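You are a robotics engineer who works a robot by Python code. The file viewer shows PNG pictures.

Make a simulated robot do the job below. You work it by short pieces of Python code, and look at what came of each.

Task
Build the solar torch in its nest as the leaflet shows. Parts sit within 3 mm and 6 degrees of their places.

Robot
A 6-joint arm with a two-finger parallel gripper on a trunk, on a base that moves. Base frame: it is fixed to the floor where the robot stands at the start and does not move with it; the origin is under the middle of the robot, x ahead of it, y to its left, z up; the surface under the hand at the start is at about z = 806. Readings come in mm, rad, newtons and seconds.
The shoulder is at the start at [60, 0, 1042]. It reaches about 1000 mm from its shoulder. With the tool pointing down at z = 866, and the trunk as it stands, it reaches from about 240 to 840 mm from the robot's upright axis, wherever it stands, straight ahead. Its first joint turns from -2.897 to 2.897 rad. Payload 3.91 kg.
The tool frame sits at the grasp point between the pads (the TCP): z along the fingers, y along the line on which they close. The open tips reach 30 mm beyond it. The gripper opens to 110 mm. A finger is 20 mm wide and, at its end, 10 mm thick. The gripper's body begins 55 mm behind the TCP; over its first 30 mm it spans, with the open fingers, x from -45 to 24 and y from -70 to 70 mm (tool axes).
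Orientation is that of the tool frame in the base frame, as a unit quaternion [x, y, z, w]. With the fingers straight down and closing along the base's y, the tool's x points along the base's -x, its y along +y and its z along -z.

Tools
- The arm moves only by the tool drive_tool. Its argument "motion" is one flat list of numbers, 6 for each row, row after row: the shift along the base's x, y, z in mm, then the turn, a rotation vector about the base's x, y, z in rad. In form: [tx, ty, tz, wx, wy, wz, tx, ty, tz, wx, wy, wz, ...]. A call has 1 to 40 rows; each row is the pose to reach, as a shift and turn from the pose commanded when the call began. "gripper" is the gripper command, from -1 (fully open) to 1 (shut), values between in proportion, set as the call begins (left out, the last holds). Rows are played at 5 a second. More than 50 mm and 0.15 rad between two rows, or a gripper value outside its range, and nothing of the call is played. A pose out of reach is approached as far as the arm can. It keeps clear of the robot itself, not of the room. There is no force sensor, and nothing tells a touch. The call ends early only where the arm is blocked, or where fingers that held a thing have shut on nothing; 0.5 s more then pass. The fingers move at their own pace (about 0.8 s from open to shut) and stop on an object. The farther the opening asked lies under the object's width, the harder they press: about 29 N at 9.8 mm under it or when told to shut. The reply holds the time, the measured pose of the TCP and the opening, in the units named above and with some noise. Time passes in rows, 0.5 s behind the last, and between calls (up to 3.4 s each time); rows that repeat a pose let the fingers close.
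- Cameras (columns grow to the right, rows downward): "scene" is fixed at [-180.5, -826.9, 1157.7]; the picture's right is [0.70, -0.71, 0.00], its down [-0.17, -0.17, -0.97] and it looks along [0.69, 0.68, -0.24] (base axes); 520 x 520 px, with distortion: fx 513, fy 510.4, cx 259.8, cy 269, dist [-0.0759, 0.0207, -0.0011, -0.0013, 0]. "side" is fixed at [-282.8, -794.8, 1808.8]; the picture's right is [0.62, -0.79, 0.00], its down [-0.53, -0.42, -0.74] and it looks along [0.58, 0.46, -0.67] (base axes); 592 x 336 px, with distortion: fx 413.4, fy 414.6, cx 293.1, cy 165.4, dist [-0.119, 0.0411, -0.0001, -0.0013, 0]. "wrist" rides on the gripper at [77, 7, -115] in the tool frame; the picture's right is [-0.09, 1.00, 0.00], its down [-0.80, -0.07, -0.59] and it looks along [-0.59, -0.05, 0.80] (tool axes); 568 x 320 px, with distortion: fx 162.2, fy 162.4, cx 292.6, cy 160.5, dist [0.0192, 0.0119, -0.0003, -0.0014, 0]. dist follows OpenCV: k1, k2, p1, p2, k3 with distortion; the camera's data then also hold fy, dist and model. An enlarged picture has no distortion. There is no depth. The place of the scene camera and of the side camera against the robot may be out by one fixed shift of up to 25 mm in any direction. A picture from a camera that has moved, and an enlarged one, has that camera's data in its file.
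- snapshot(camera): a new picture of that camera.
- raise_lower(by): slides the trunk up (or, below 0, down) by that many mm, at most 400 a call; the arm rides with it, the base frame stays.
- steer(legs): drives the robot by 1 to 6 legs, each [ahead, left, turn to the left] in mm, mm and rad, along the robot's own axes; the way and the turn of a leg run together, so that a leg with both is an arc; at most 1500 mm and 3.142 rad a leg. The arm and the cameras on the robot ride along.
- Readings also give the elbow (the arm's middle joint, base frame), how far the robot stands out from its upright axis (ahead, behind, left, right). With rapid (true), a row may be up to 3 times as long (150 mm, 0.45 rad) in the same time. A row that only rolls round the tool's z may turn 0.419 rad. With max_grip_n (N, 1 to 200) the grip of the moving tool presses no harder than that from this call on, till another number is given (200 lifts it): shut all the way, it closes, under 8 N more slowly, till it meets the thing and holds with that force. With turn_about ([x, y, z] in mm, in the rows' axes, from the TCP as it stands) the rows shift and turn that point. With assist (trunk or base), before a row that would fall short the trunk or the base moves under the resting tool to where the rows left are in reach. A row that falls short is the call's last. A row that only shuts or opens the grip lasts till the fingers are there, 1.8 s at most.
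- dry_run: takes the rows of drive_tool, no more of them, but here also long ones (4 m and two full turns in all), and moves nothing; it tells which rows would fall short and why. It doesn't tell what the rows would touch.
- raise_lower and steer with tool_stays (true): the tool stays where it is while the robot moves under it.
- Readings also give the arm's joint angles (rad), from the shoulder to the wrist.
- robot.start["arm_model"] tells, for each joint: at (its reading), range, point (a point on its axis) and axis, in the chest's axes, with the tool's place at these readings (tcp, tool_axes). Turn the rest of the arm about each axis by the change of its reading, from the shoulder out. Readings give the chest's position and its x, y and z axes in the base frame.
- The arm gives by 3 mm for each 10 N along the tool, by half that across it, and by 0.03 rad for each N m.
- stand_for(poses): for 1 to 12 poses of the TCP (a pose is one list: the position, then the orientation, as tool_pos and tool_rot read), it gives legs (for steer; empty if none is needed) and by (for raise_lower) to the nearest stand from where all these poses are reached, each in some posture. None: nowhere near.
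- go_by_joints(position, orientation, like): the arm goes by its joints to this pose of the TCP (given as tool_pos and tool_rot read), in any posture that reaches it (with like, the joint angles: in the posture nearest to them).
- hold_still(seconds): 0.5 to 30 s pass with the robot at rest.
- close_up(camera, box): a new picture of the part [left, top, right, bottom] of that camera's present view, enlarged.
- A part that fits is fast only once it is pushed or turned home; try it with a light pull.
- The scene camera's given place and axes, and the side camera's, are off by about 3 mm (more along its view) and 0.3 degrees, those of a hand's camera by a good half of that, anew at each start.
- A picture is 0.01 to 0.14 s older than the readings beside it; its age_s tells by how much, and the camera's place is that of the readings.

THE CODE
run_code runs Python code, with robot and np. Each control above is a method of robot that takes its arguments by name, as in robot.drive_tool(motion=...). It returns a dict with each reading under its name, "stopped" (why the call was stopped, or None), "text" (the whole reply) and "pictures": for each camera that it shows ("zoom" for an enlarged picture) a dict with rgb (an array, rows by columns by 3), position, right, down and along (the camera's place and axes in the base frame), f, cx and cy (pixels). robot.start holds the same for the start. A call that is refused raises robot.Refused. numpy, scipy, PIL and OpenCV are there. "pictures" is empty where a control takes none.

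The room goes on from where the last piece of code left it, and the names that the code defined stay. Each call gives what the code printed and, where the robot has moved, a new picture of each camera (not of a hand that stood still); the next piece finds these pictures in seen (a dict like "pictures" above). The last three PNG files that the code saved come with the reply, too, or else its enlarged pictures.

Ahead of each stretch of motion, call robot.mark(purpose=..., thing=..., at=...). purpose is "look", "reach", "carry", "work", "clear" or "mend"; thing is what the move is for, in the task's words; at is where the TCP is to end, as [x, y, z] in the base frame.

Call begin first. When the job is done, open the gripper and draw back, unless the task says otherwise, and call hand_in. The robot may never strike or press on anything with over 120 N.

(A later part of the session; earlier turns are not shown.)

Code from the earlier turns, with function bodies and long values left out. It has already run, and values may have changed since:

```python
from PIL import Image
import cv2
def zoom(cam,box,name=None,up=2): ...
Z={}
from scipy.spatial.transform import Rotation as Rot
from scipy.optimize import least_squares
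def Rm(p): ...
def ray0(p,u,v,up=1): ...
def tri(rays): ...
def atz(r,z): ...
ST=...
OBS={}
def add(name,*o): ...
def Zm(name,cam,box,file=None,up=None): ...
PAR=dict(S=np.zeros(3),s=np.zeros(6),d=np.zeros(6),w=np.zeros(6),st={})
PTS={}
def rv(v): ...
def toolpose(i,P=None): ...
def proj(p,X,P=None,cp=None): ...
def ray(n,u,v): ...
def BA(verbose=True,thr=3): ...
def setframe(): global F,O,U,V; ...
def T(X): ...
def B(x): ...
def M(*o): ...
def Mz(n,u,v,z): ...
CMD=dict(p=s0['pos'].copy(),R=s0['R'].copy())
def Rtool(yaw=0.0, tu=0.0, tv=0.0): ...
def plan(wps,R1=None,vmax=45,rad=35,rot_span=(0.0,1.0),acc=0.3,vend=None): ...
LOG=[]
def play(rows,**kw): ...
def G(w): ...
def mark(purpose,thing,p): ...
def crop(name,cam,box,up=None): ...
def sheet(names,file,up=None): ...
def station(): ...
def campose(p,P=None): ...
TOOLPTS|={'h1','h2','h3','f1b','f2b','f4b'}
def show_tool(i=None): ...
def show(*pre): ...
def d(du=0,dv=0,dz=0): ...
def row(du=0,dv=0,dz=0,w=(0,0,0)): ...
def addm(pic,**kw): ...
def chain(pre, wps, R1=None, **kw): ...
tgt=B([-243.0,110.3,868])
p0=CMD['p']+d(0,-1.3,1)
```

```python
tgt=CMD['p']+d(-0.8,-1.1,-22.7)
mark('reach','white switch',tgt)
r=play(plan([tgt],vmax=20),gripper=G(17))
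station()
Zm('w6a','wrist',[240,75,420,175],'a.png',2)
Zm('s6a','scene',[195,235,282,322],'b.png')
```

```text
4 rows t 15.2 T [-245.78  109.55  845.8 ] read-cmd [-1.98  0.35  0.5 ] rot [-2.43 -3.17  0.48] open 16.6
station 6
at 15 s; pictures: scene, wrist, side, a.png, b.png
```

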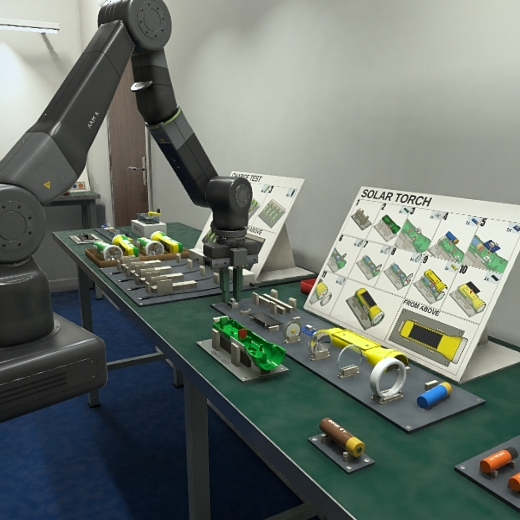

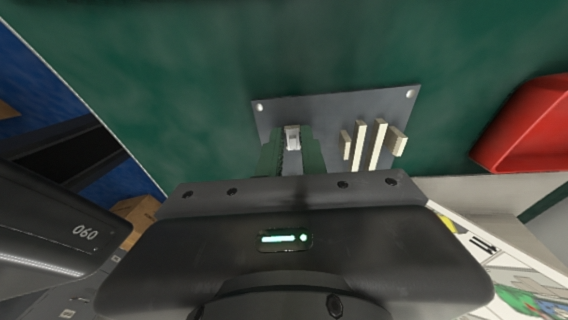

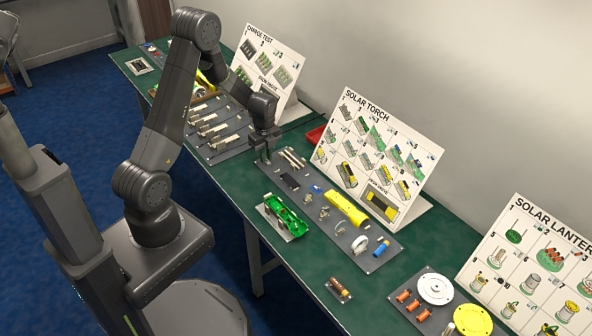

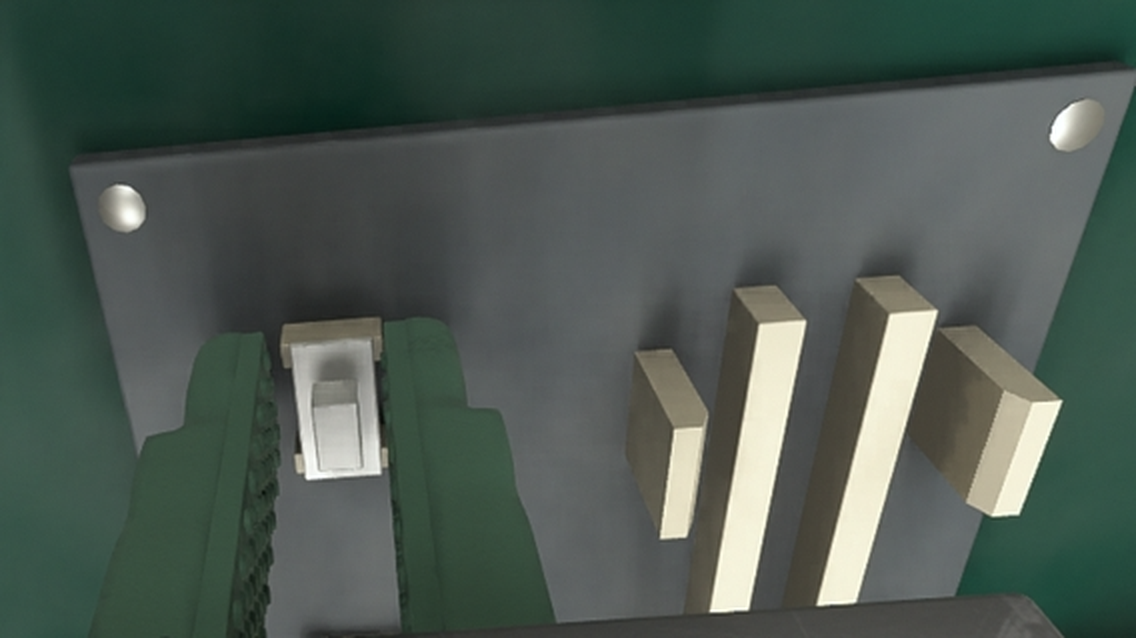

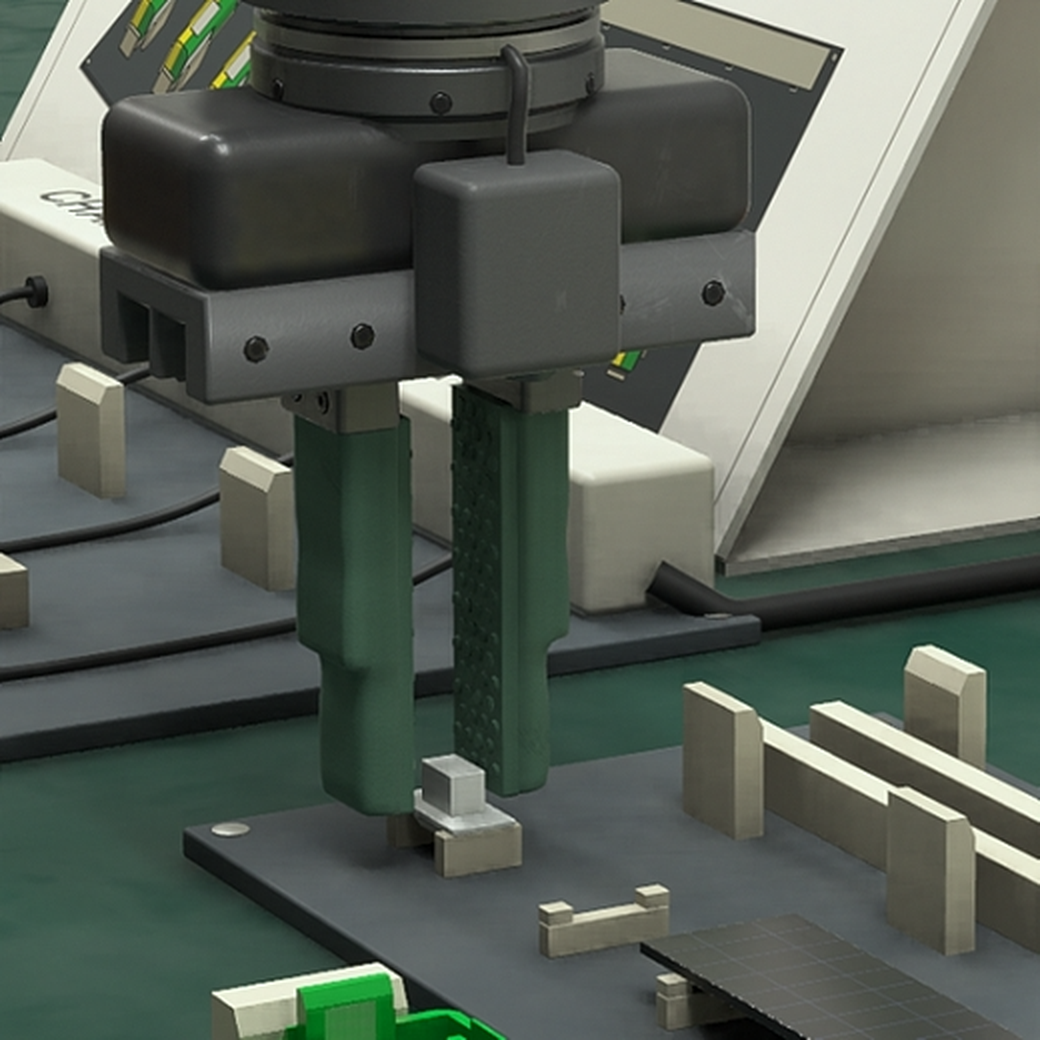

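```python
addm('w6a',T1=(123,208),T2=(1077,125),sw1=(313,406),sw2=(357,404),sw3=(362,469),sw4=(319,471),ho1=(673,429),ho2=(661,539))
addm('s6a',h1=(257,349),h2=(363,336),h3=(714,293))
BA(); show('sw'); show_tool()
print([l['chest position'] for l in LOG]); print([l['joint angles'] for l in LOG[-2:]])
```

```text
big sh_h2 d_shell [-3.12  0.97]
  big pan4 s_shell [-0.98  3.14]
rms px 0.6906621156931182
{'S': array([-9.62,  2.69, -0.25]), 's': array([-1.99, -1.16,  0.85, -5.52, -0.37,  4.07]), 'd': array([ 1.52,  1.29, -0.87,  1.08, -0.22,  0.24]), 'w': array([-0.38,  0.57, -0.99, -1.46, -3.19, -0.1 ])}
{1: array([ 0.02,  0.23,  0.2 , -0.66, -0.33,  1.02]), 2: array([-0.47, -0.1 , -0.15, -2.07, -0.37,  1.44]), 3: array([-0.02, -1.25,  0.03, -1.37,  0.67, -1.6 ]), 4: array([-0.02,  0.75, -0.07,  0.13, -0.79, -0.31]), 5: array([ 0.82, -0.12,  0.12,  0.88,  0.04, -0.04]), 6: array([-0.54, -0.24,  0.35,  0.88,  1.51,  0.25])}
sw1 [-245.09  106.49  822.86]; sw2 [-245.    113.24  822.92]; sw3 [-233.19  113.32  822.67]; sw4 [-233.05  106.24  822.48]; 

tool [-245.4   109.09  846.15] minus cmd [-1.6  -0.11  0.85] rot vs bench mrad [-4.12 -2.71  1.68]
[[2.0, -0.4, 1042.3], [2.1, -0.5, 1042.3], [2.1, -0.5, 1042.3], [1.0, -0.5, 1041.9], [0.9, -0.4, 1042.0], [1.0, 0.6, 1041.4], [1.0, 0.6, 1041.4]]
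[[-0.091, 0.784, 0.0, 1.655, -0.003, 0.707, 1.925], [-0.098, 0.831, 0.0, 1.66, -0.003, 0.653, 1.934]]
at 15 s; pictures: none, as the robot has not moved
```

```python
r=play([row(0.6,0.7,0.9)]*4,gripper=1,max_grip_n=18)
assert 3<r['opening']<8.5
station(); Zm('w7a','wrist',[245,110,340,164],'a.png',2)
```

```text
4 rows t 16.2 T [-244.08  109.8   848.4 ] read-cmd [-0.88 -0.1   2.2 ] rot [-1.59  1.22  1.7 ] open 6.4
station 7
at 16 s; pictures: scene, wrist, side, a.png
```

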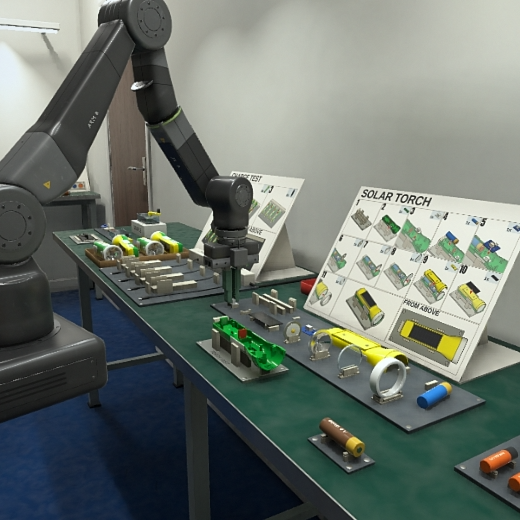

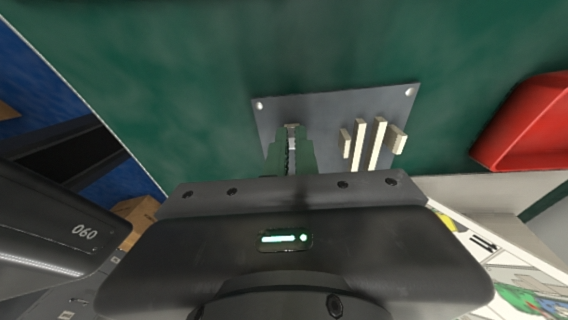

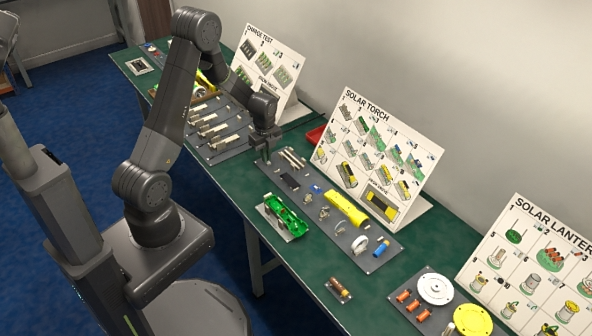

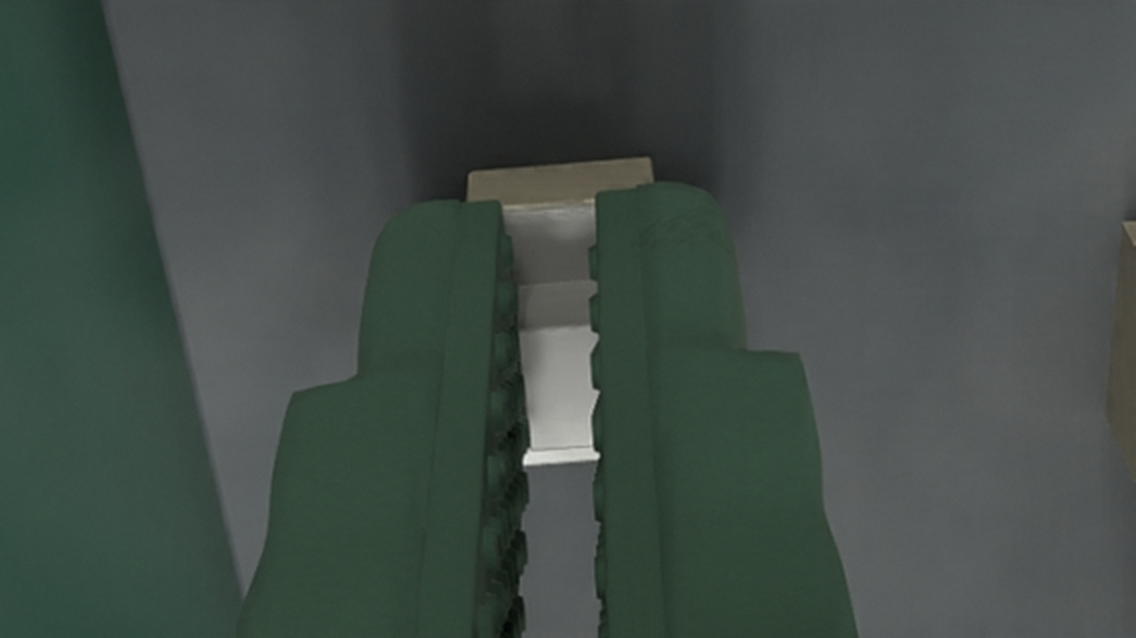

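```python
p0=CMD['p'].copy(); tgt=B([36.4,1.6,878])
mark('carry','white switch',B([36.1,1.4,865.6]))
r=play(plan([p0+d(0,0,60),tgt+d(0,0,42),tgt],rad=[35,28]))
station()
Zm('w8a','wrist',[215,0,375,185],'a.png',3)
Zm('s8a','scene',[200,280,300,380],'b.png')
Zm('d8a','side',[235,186,335,243],'c.png',2)
```

```text
12 rows t 18.9 T [ 38.57   3.17 879.  ] read-cmd [2.17 1.57 1.  ] rot [-1.59  1.22  1.7 ] open 6.1
station 8
at 19 s; pictures: scene, wrist, side, a.png, b.png, c.png
```

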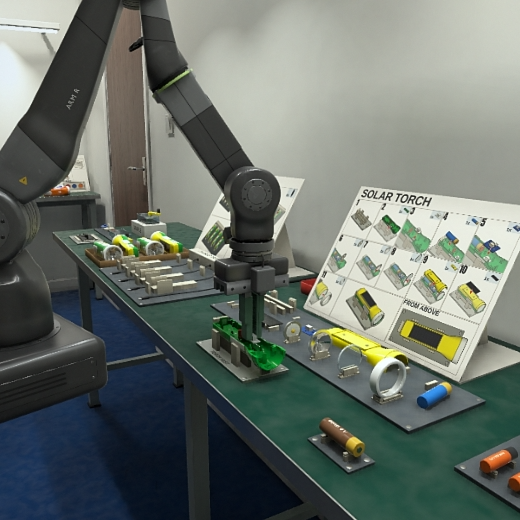

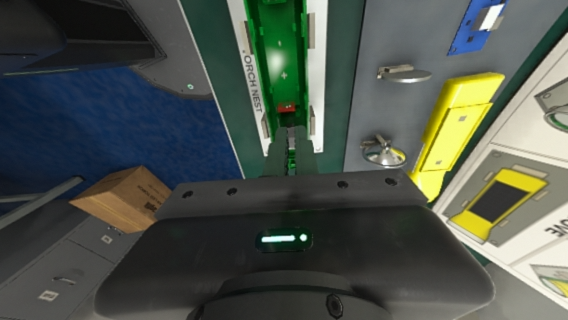

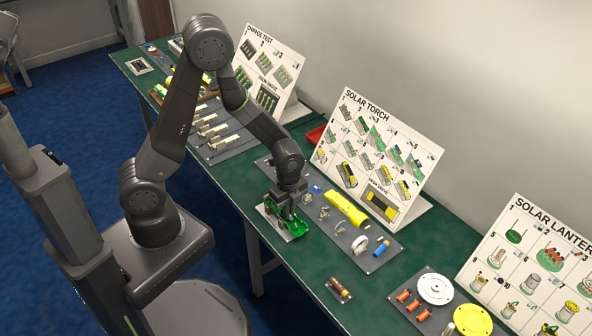

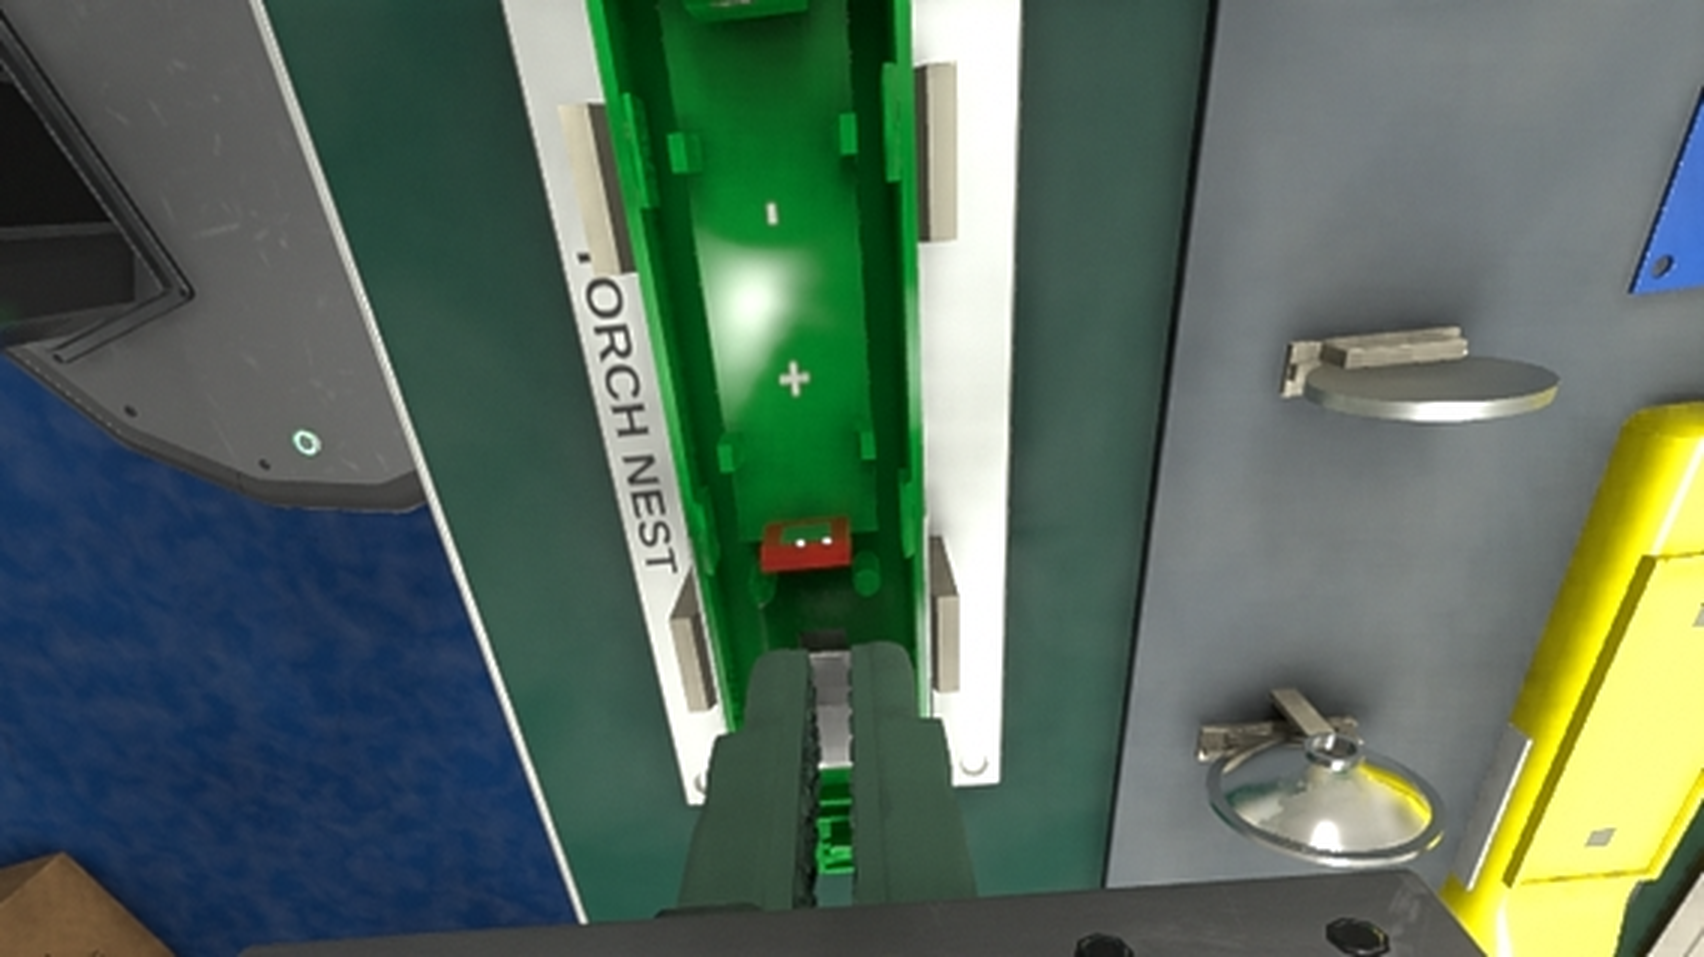

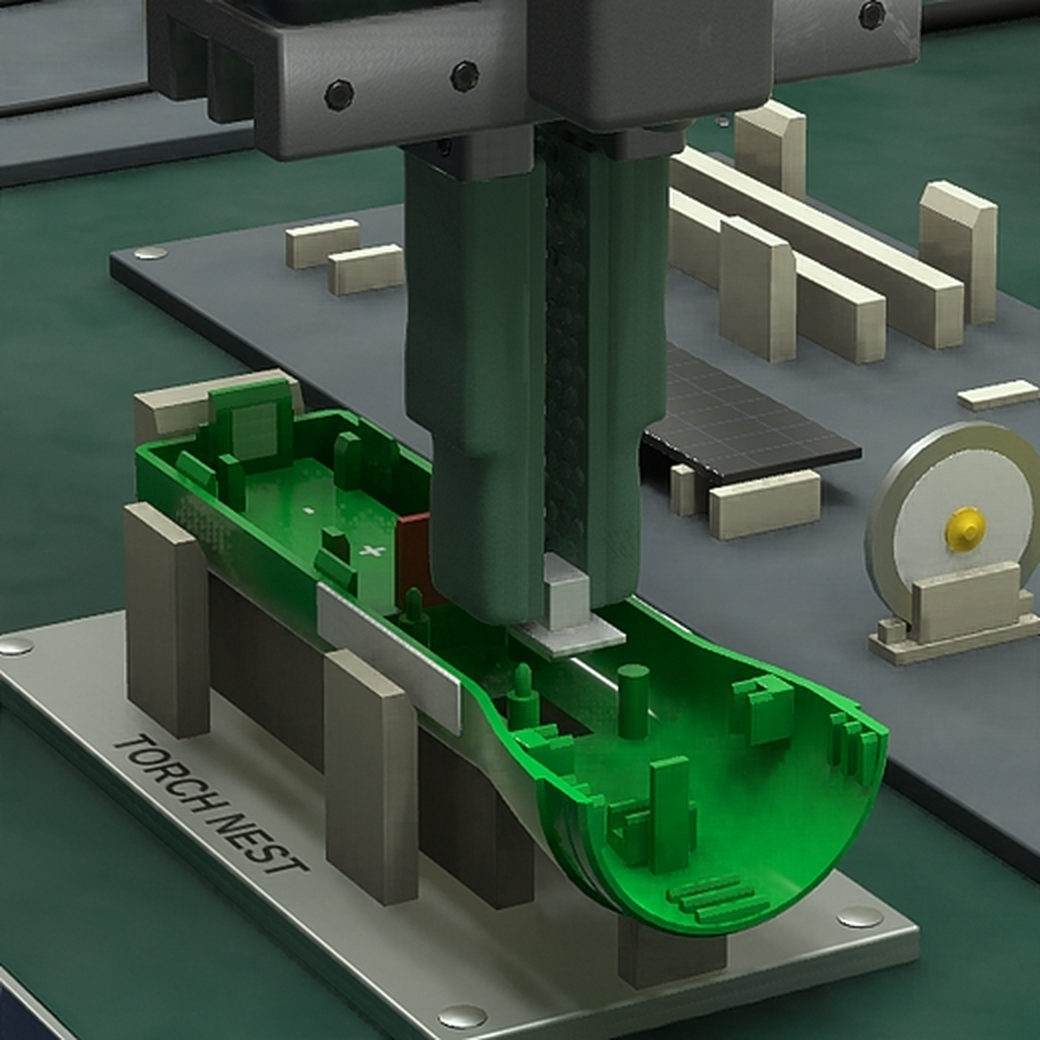

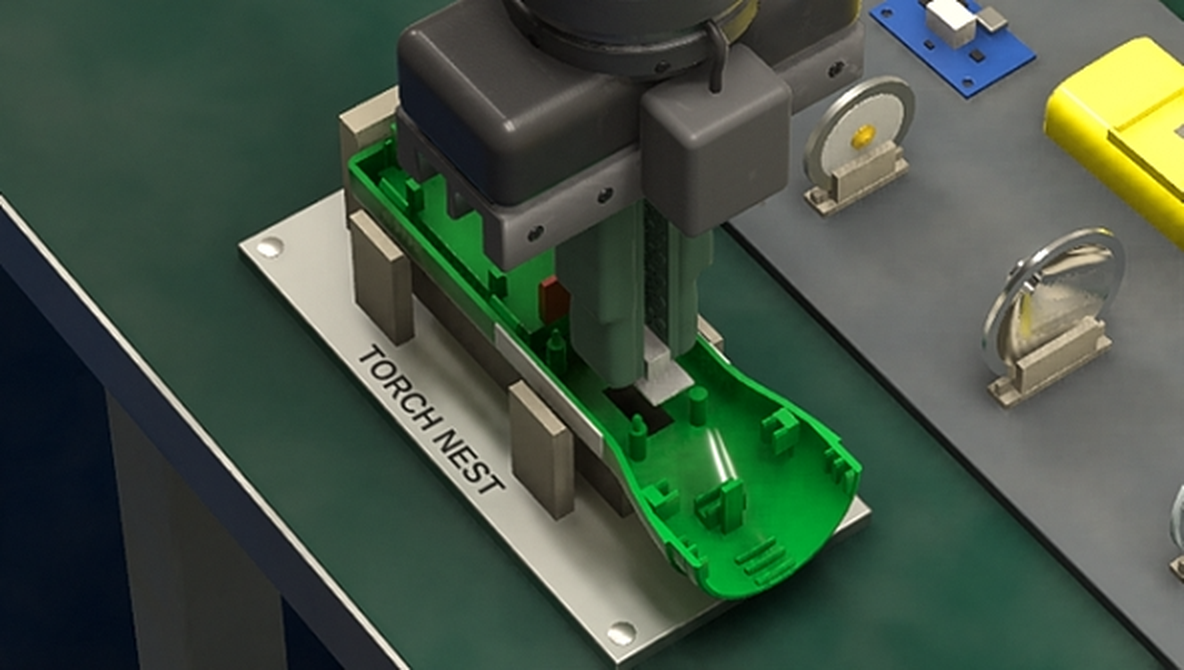

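```python
addm('w8a',p1a=(558,106),p1b=(596,277),p3a=(956,62),p3b=(956,239),p2a=(669,617),p2b=(691,713),p4a=(958,596),p4b=(958,691),C=(973,764),pcb4=(1632,294),pcbh2=(1662,265),ypad2=(1601,837))
addm('s8a',h1=(340,95),h2=(465,76),h3=(872,14)); addm('d8a',h1=(536,233),h2=(605,195),h3=(837,70))
add('n_plus',('w8a',794,378),('s5n',553,501),('d5n',770,344)); add('n_minus',('w8a',772,213),('s5n',444,433),('d5n',697,273))
add('n_post1',('w8a',866,582),('s5n',809,578),('d5n',924,427)); add('n_post2',('s5n',1001,707),('d5n',1046,552))
add('n_pin1',('s5n',624,564),('d5n',834,459)); add('n_pin2',('s5n',812,694),('d5n',956,586))
BA(); show('n_'); show_tool()
print('hole',Mz('w8a',800,633,830.6),Mz('w8a',845,630,830.6))
print('plate head',M(('s8a',555,651),('d8a',656,404)),M(('s8a',626,636),('d8a',694,381)))
print(Mz('w8a',836,768,845.5),Mz('w8a',830,652,845.5))
```

```text
big sh_h1 d_shell [-2.84 -0.98]
  big sh_h2 d_shell [-3.19  0.99]
  big pan4 s_shell [-0.98  3.16]
rms px 0.6836752332787824
{'S': array([-9.95,  1.86,  0.13]), 's': array([-1.92, -1.25,  0.54, -5.44, -0.43,  4.46]), 'd': array([ 1.44,  1.34, -0.54,  0.99, -0.21,  0.53]), 'w': array([-0.34,  0.59, -1.05, -1.21, -3.08, -0.04])}
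{2: array([-0.43, -0.2 , -0.23, -2.17, -0.24,  1.72]), 3: array([-0.08, -1.52,  0.01, -1.57,  0.55, -1.21]), 4: array([-0.1 ,  0.5 , -0.04, -0.14, -0.75,  0.02]), 5: array([ 0.82, -0.2 ,  0.05,  0.84,  0.1 ,  0.08]), 6: array([-0.56, -0.32,  0.26,  1.05,  1.45,  0.39]), 8: array([ 0.16,  0.6 ,  0.1 ,  0.85,  0.48, -1.71])}
n_plus [-14.68   1.12 839.14]; n_minus [-36.69   0.42 839.  ]; n_post1 [ 19.48  10.54 841.23]; n_post2 [ 54.94  10.92 840.89]; n_pin1 [ 19.52  -9.03 846.39]; n_pin2 [ 55.47  -8.92 846.34]; 

tool [ 37.95   3.17 879.1 ] minus cmd [1.55 1.57 1.1 ] rot vs bench mrad [-2.27  1.91  0.93]
hole [ 33.03  -3.7  830.6 ] [ 33.17   5.49 830.6 ]
plate head (array([ 56.47,  -3.69, 847.53]), [0.19, 0.19]) (array([ 55.99,   9.06, 847.27]), [0.05, 0.05])
[ 56.61   1.63 845.5 ] [ 30.82   2.81 845.5 ]
at 19 s; pictures: none, as the robot has not moved
```

```python
def gray(n):
    p=Z[n]
    if 'g' not in p:
        im=Image.fromarray(p['rgb']).resize((p['rgb'].shape[1]*p['up'],p['rgb'].shape[0]*p['up']),Image.BICUBIC)
        p['g']=np.asarray(im).astype(np.float32)
    return p['g']
def Xw(k,st):
    if k in TOOLPTS:
        t,R=toolpose(st); return t+R@PTS[k]
    return PTS[k]
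def match(k,ref,new,h=20,s=26):
    # patch about point k of picture ref, warped to picture new
    X0,X1=Xw(k,Z[ref]['st']),Xw(k,Z[new]['st'])
    E=np.array([[0,0,0],V,[0,0,1]]) if k in TOOLPTS else np.array([[0,0,0],U,V])
    a=proj(ref,X0+E); b=proj(new,X1+E)
    A=(a[1:]-a[0]).T@np.linalg.inv((b[1:]-b[0]).T)
    g0,g1=gray(ref),gray(new); c=np.round(b[0]).astype(int)
    H,W=g1.shape[:2]
    if not(h+2<c[0]<W-h-2 and h+2<c[1]<H-h-2): return None
    uv0=np.array(OBS[k][ref],float)
    Mx=np.c_[A,uv0-A@[h,h]]
    t=cv2.warpAffine(g0,Mx,(2*h+1,2*h+1),flags=cv2.INTER_LINEAR|cv2.WARP_INVERSE_MAP,borderMode=cv2.BORDER_REPLICATE)
    win=cv2.getRectSubPix(g1,(2*(h+s)+1,2*(h+s)+1),(float(c[0]),float(c[1])))
    m=cv2.matchTemplate(win,t,cv2.TM_CCOEFF_NORMED); _,q,_,(x,y)=cv2.minMaxLoc(m)
    if not(0<x<2*s and 0<y<2*s): return None
    dx=0.5*(m[y,x-1]-m[y,x+1])/(m[y,x-1]-2*m[y,x]+m[y,x+1]-1e-9); dy=0.5*(m[y-1,x]-m[y+1,x])/(m[y-1,x]-2*m[y,x]+m[y+1,x]-1e-9)
    return q,c+[x-s+dx,y-s+dy]
def rawpix(cam,X):
    p=dict(robot.start['pictures'][cam]); p['cam']={'scene':'s','side':'d','wrist':'w'}[cam]; p['st']=len(ST)-1
    o,R=campose(p); x=(np.asarray(X)-o)@R; x=x[:2]/x[2]; r2=x@x; k=p['dist']; x=x*(1+k[0]*r2+k[1]*r2*r2)
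    return x*[p['f'],p['fy']]+[p['cx'],p['cy']]
def boxat(cam,X,w):
    c=rawpix(cam,X); H,W=robot.start['pictures'][cam]['rgb'].shape[:2]; h=w*H/W
    l=min(max(c[0]-w/2,0),W-w); t=min(max(c[1]-h/2,0),H-h)
    return [int(l),int(t),int(l+w),int(t+h)]
GONE=('sh_','x_','y_','sw','f1','f2','f3','f4','g','lf')
def locate(wbox=[170,0,480,185],verbose=False):
    i=len(ST)-1; t,R=toolpose(i); c=t+R@[-10,0,-25]
    names=[f'aw{i}',f'as{i}',f'ad{i}']
    Zm(names[0],'wrist',wbox); Zm(names[1],'scene',boxat('scene',c,120)); Zm(names[2],'side',boxat('side',c,100))
    got=[]
    for n in names:
        for k in PTS:
            if k.startswith(GONE) or (Z[n]['cam']=='w')==(k in TOOLPTS): continue
            refs=[m for m in OBS[k] if Z[m]['cam']==Z[n]['cam']]
            if not refs: continue
            o,Rc=campose(Z[n])
            if (Xw(k,i)-o)@Rc[:,2]<30: continue
            refs.sort(key=lambda m:np.linalg.norm(ST[Z[m]['st']]['pos']-t))
            b=[x for x in (match(k,m,n) for m in refs[:2]) if x]
            if b:
                q,uv=max(b,key=lambda x:x[0])
                if q>0.85: got.append((k,n,uv,q))
    def res(e):
        P=dict(PAR); P['st']={i:e}; tt,RR=toolpose(i,P)
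        return np.concatenate([(proj(Z[n],tt+RR@PTS[k] if k in TOOLPTS else PTS[k],P)-uv)/1.0 for k,n,uv,q in got]+[e/[1,1,1,3,3,3]])
    sol=least_squares(res,np.zeros(6),loss='cauchy',f_scale=2.0); PAR['st'][i]=sol.x
    e=np.linalg.norm(sol.fun[:-6].reshape(-1,2),axis=1)
    print('locate:',' '.join(f'{k}/{n[1]}:{x:.1f}' for (k,n,_,_),x in zip(got,e)),end='')
    show_tool()
    for n in Z: Z[n].pop('g',None)
    return T(toolpose(i)[0])
r=play(plan([CMD['p']+d(-0.9,-1.8,-3.5)],vmax=10))
station(); locate()
```

```text
2 rows t 19.5 T [ 36.69   1.31 876.2 ] read-cmd [1.19 1.51 1.7 ] rot [-1.59  1.22  1.7 ] open 6.1
station 9
locate: C/w:1.3 p1a/w:0.2 p1b/w:2.0 p2a/w:0.8 p3a/w:1.5 p3b/w:0.6 p4a/w:0.6 p4b/w:0.4 pcb3/w:3.1 pcb4/w:1.9 pcbh2/w:0.9 ypad1/w:1.7 ypad2/w:0.4 n_plus/w:0.5 n_minus/w:0.8 n_post1/w:0.3 h1/s:0.7 h2/s:0.4 h3/s:1.2 h1/d:0.3 h2/d:0.7 h3/d:1.3
tool [ 36.91   0.95 875.01] minus cmd [1.41 1.15 0.51] rot vs bench mrad [-1.44 -1.3   1.23]
at 19 s; pictures: scene, wrist, side, 088_zoom.png, 089_zoom.png, 090_zoom.png
```

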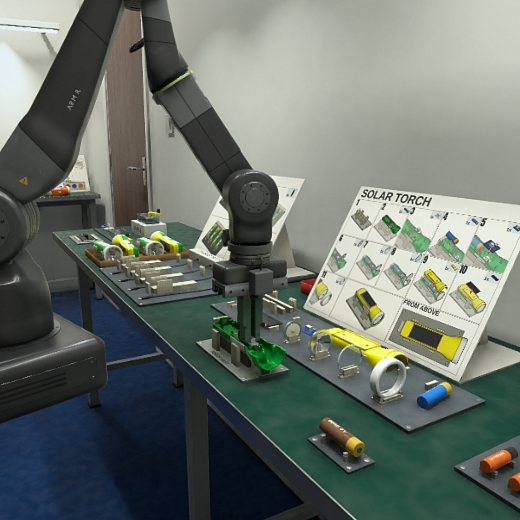

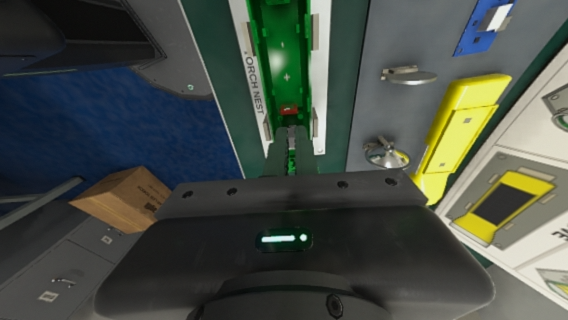

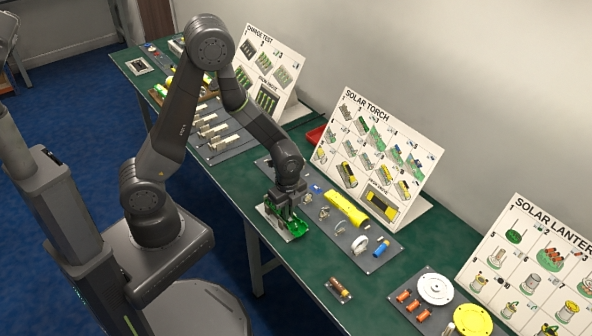

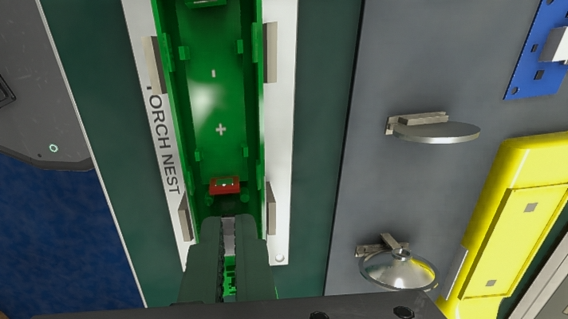

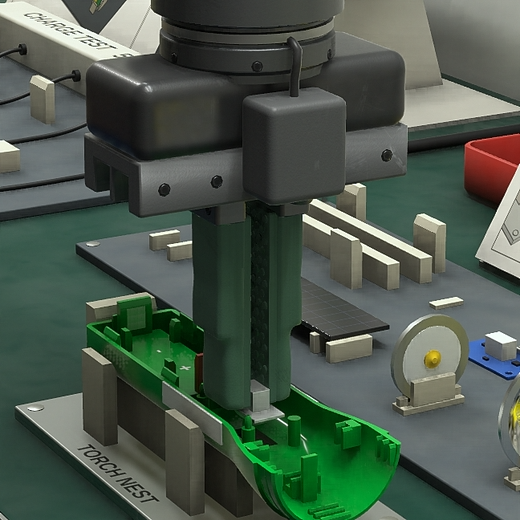

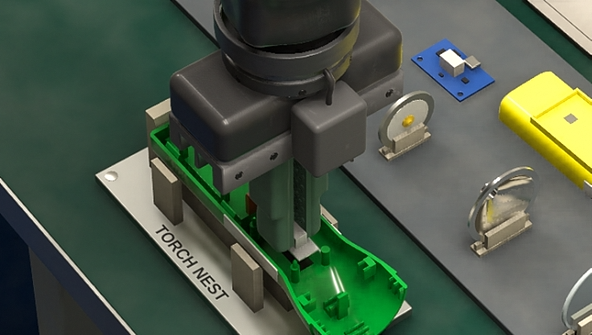

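```python
tgt=CMD['p']+d(0,0,-13.0)
mark('carry','white switch',tgt)
r=play(plan([tgt],vmax=8))
station(); locate()
Zm('s10a','scene',[205,300,292,387],'a.png'); Zm('w10a','wrist',[240,95,345,165],'b.png',2)
```

```text
5 rows t 20.6 T [ 37.14  -1.15 863.6 ] read-cmd [ 1.64 -0.95  2.1 ] rot [ 0.    0.   -1.11] open 6.1
station 10
locate: C/w:0.4 p1b/w:4.3 p2a/w:1.7 p3a/w:1.8 p3b/w:1.0 p4a/w:0.3 p4b/w:1.4 pcb4/w:1.3 pcbh2/w:0.2 ypad1/w:2.6 ypad2/w:0.7 n_plus/w:2.5 n_minus/w:1.1 n_post1/w:4.2 h1/s:0.7 h2/s:0.5 h3/s:1.3 h1/d:0.5 h2/d:0.9 h3/d:1.3
tool [ 36.52  -0.36 863.74] minus cmd [ 1.02 -0.16  2.24] rot vs bench mrad [ 1.02 -2.15  1.12]
at 21 s; pictures: scene, wrist, side, a.png, b.png
```

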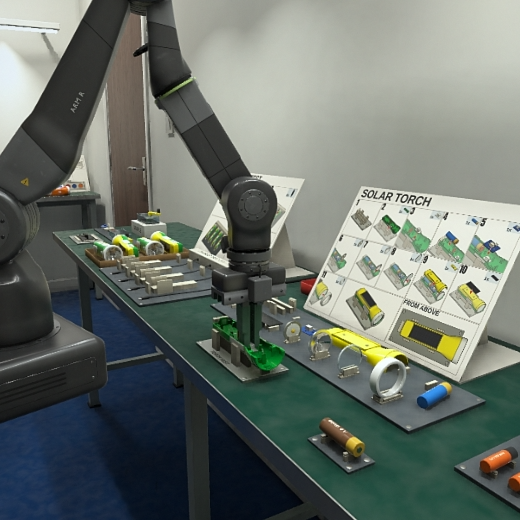

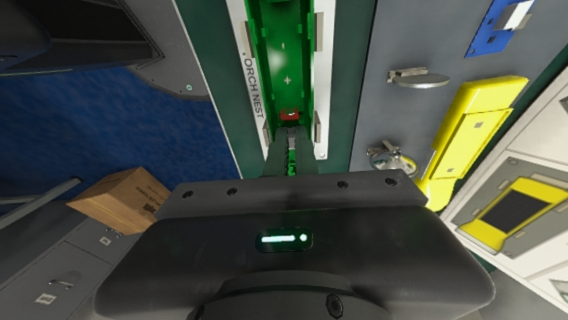

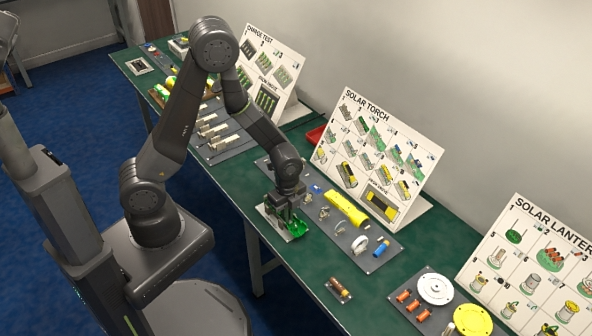

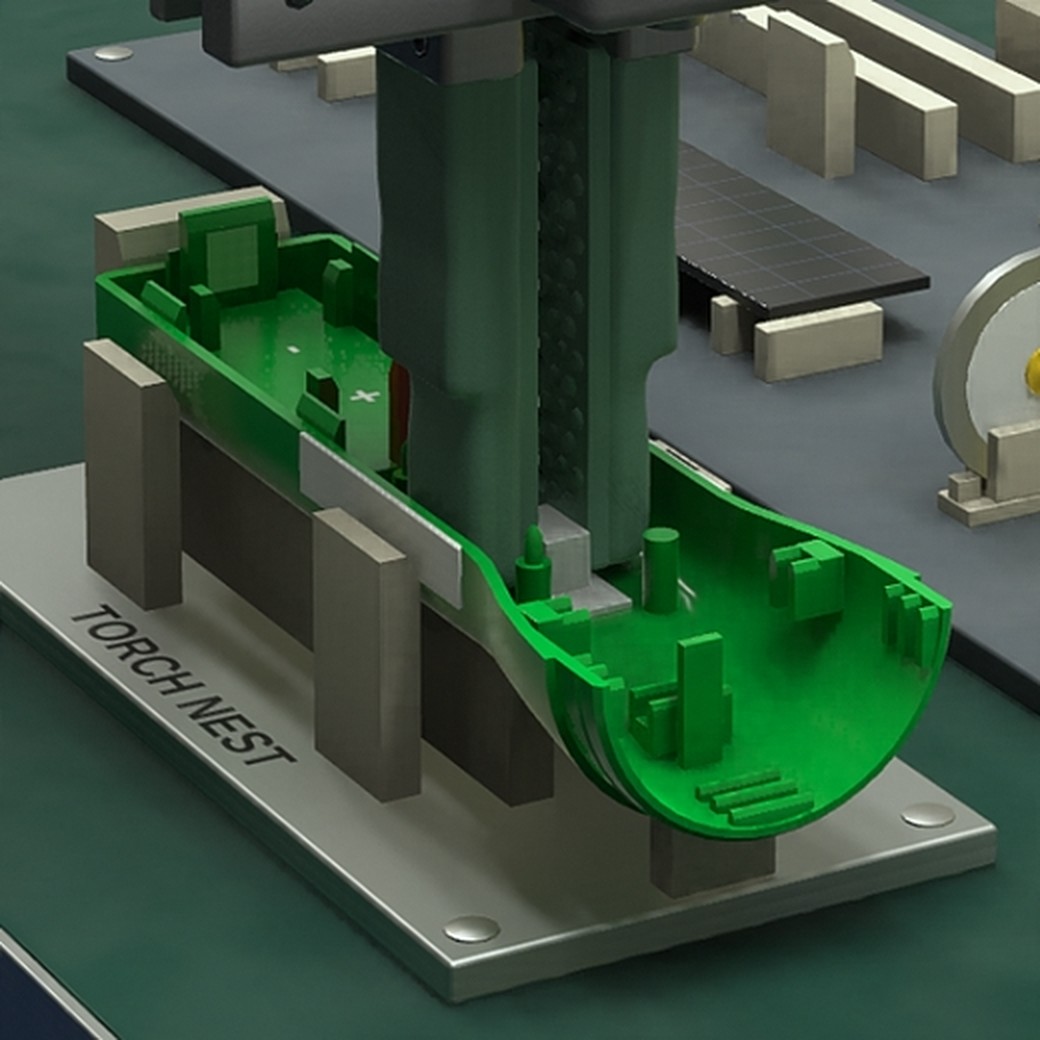

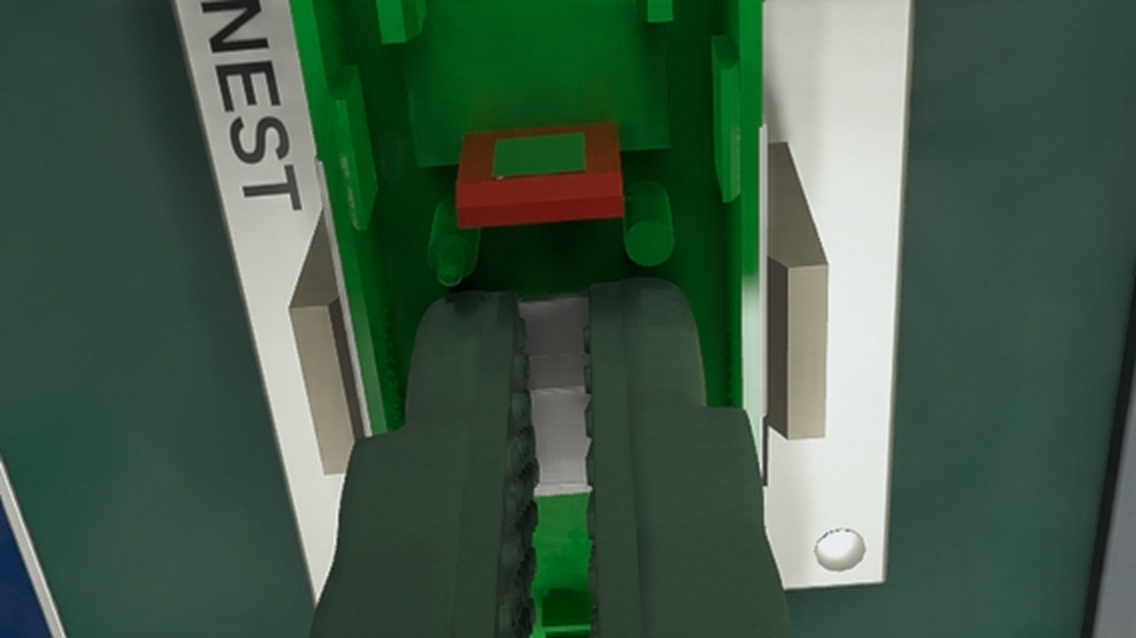

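```python
def Mp(n,u,v,ax,val):
    o,dd=ray(n,u,v); o=T(o); dd=dd@F; return o+dd*(val-o[ax])/dd[ax]
print('plate corner',Mp('s10a',632,600,0,54.8), 'floor at post',Mp('s10a',661,607,0,55.3),'post top',Mp('s10a',660,535,0,55.3))
mark('work','white switch',CMD['p']+d(0,0.7,-2))
r=play([row(0,0.7,-1.2),row(0,0.7,-2.2)])
station(); locate()
# cell: axis from the two outlines in each fixed view
def plane(n,a,b):
    o,d1=ray(n,*a);_,d2=ray(n,*b); nn=np.cross(d1,d2); return o,nn/np.linalg.norm(nn)
pl=[plane('d_end',(928,541),(1132,325)),plane('d_end',(1012,616),(1211,397)),plane('s_end',(604,632),(848,494)),plane('s_end',(692,750),(932,604))]
def rs(x):
    c=B([x[0],x[1],x[2]]); a=F@[np.sin(x[3]),np.cos(x[3]),0]
    return [abs((c+s*a-o)@nn)-x[4] for o,nn in pl for s in(-30,30)]+[(x[1]-165)]
s=least_squares(rs,[280,165,815,-0.3,9]); print(s.x,np.degrees(s.x[3]),s.fun)
print('minus end',M(('s_end',641,694),('d_end',963,584)))
```

```text
plate corner [ 54.8    5.52 831.92] floor at post [ 55.3    9.79 830.19] post top [ 55.3    9.58 840.73]
2 rows t 21.1 T [ 36.83  -1.13 863.6 ] read-cmd [ 1.33 -1.63  4.3 ] rot [-1.22 -1.59 -1.11] open 6.1
station 11
locate: C/w:0.5 p1b/w:5.0 p2a/w:2.6 p3a/w:2.1 p3b/w:1.1 p4a/w:0.4 p4b/w:1.1 pcb4/w:0.9 pcbh2/w:0.1 ypad1/w:2.0 ypad2/w:0.8 n_plus/w:2.5 n_minus/w:1.1 n_post1/w:4.5 h1/s:0.7 h2/s:0.6 h3/s:0.9 h1/d:0.6 h2/d:0.7 h3/d:1.4
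tool [ 36.2   -0.33 863.7 ] minus cmd [ 0.7  -0.83  4.4 ] rot vs bench mrad [-0.19 -3.31  0.83]
[281.96 165.   814.35  -0.19   9.09] -10.81141273689966 [ 0.1  -0.21 -0.   -0.12  0.03  0.09  0.15 -0.03 -0.  ]
minus end (array([288.16, 131.07, 814.14]), [0.08, 0.08])
at 21 s; pictures: scene, wrist, side, 100_zoom.png, 101_zoom.png, 102_zoom.png
```

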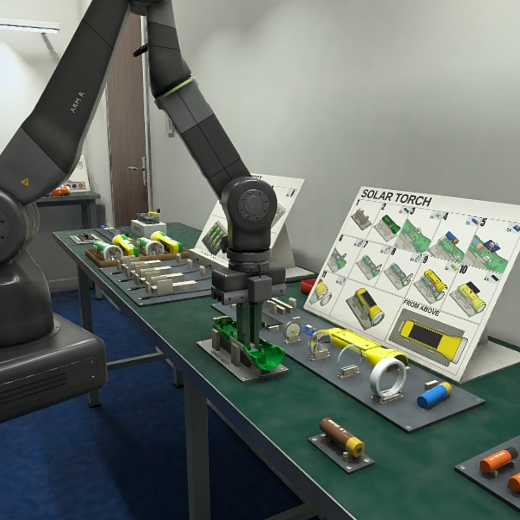

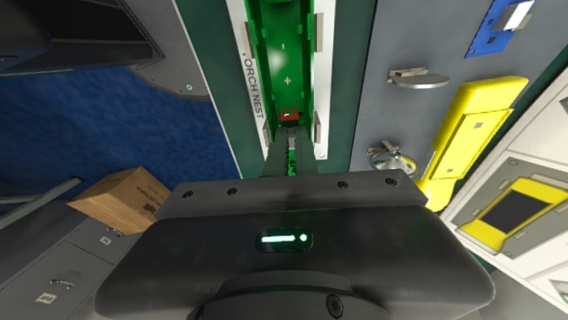

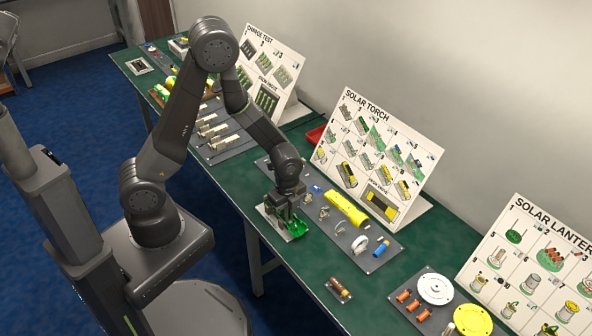

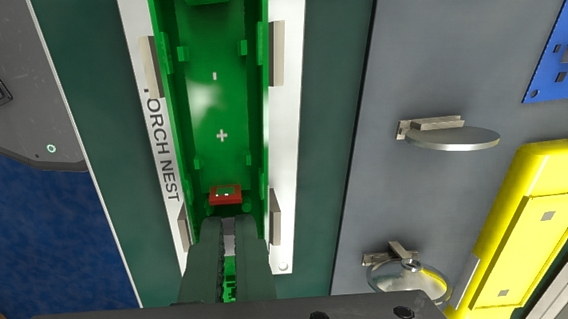

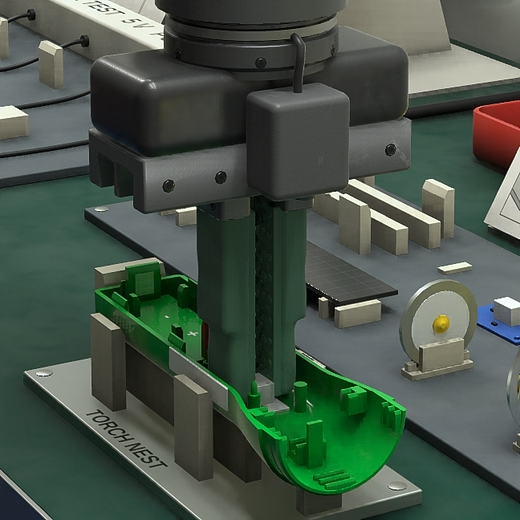

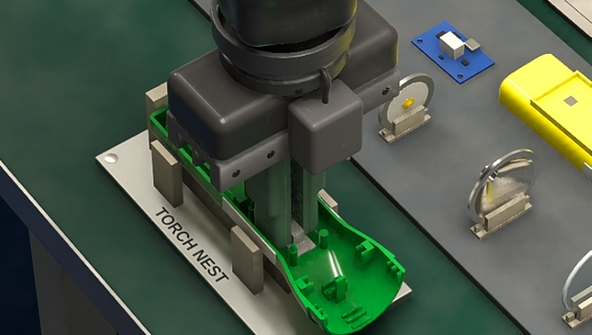

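```python
print('tabs',Mz('w8a',624,94,848),Mz('w8a',643,207,848),Mz('w8a',695,486,848),Mz('w8a',708,573,848))
print('clips',Mz('w8a',687,133,847),Mz('w8a',690,173,847),Mz('w8a',840,114,847),Mz('w8a',733,446,847),Mz('w8a',861,432,847))
tgt=B([281.0,168.8,872])
mark('reach','blue cell',B([281.0,168.8,842]))
p0=CMD['p']+d(0,-0.5,3.5)
rows=chain([row(0,-0.5,3.5)]*3,[p0+d(0,0,62),tgt+d(0,0,52),tgt],Rtool(100.8),rad=[32,28],rot_span=(0.1,0.88))
r=play(rows,gripper=G(12))
station(); locate([100,0,480,185])
Zm('w12a','wrist',[200,55,400,180],'a.png',3)
Zm('s12a','scene',[365,290,495,420],'b.png')
Zm('d12a','side',[325,207,425,264],'c.png',2)
```

```text
tabs [-50.99 -16.5  848.  ] [-39.   -16.69 848.  ] [ -1.61 -16.42 848.  ] [ 13.   -16.88 848.  ]
clips [-46.41  -9.21 847.  ] [-42.16  -9.61 847.  ] [-46.59  11.4  847.  ] [ -6.96  -9.35 847.  ] [ -7.27  11.36 847.  ]
21 rows t 25.8 T [281.01 167.52 870.9 ] read-cmd [ 0.01 -1.28 -1.1 ] rot [-1.95 -0.45  1.09] open 12.2
station 12
locate: 
tool [281.01 167.52 870.9 ] minus cmd [ 0.01 -1.28 -1.1 ] rot vs bench mrad [  -1.81    1.39 1760.38]
at 26 s; pictures: scene, wrist, side, a.png, b.png, c.png
```

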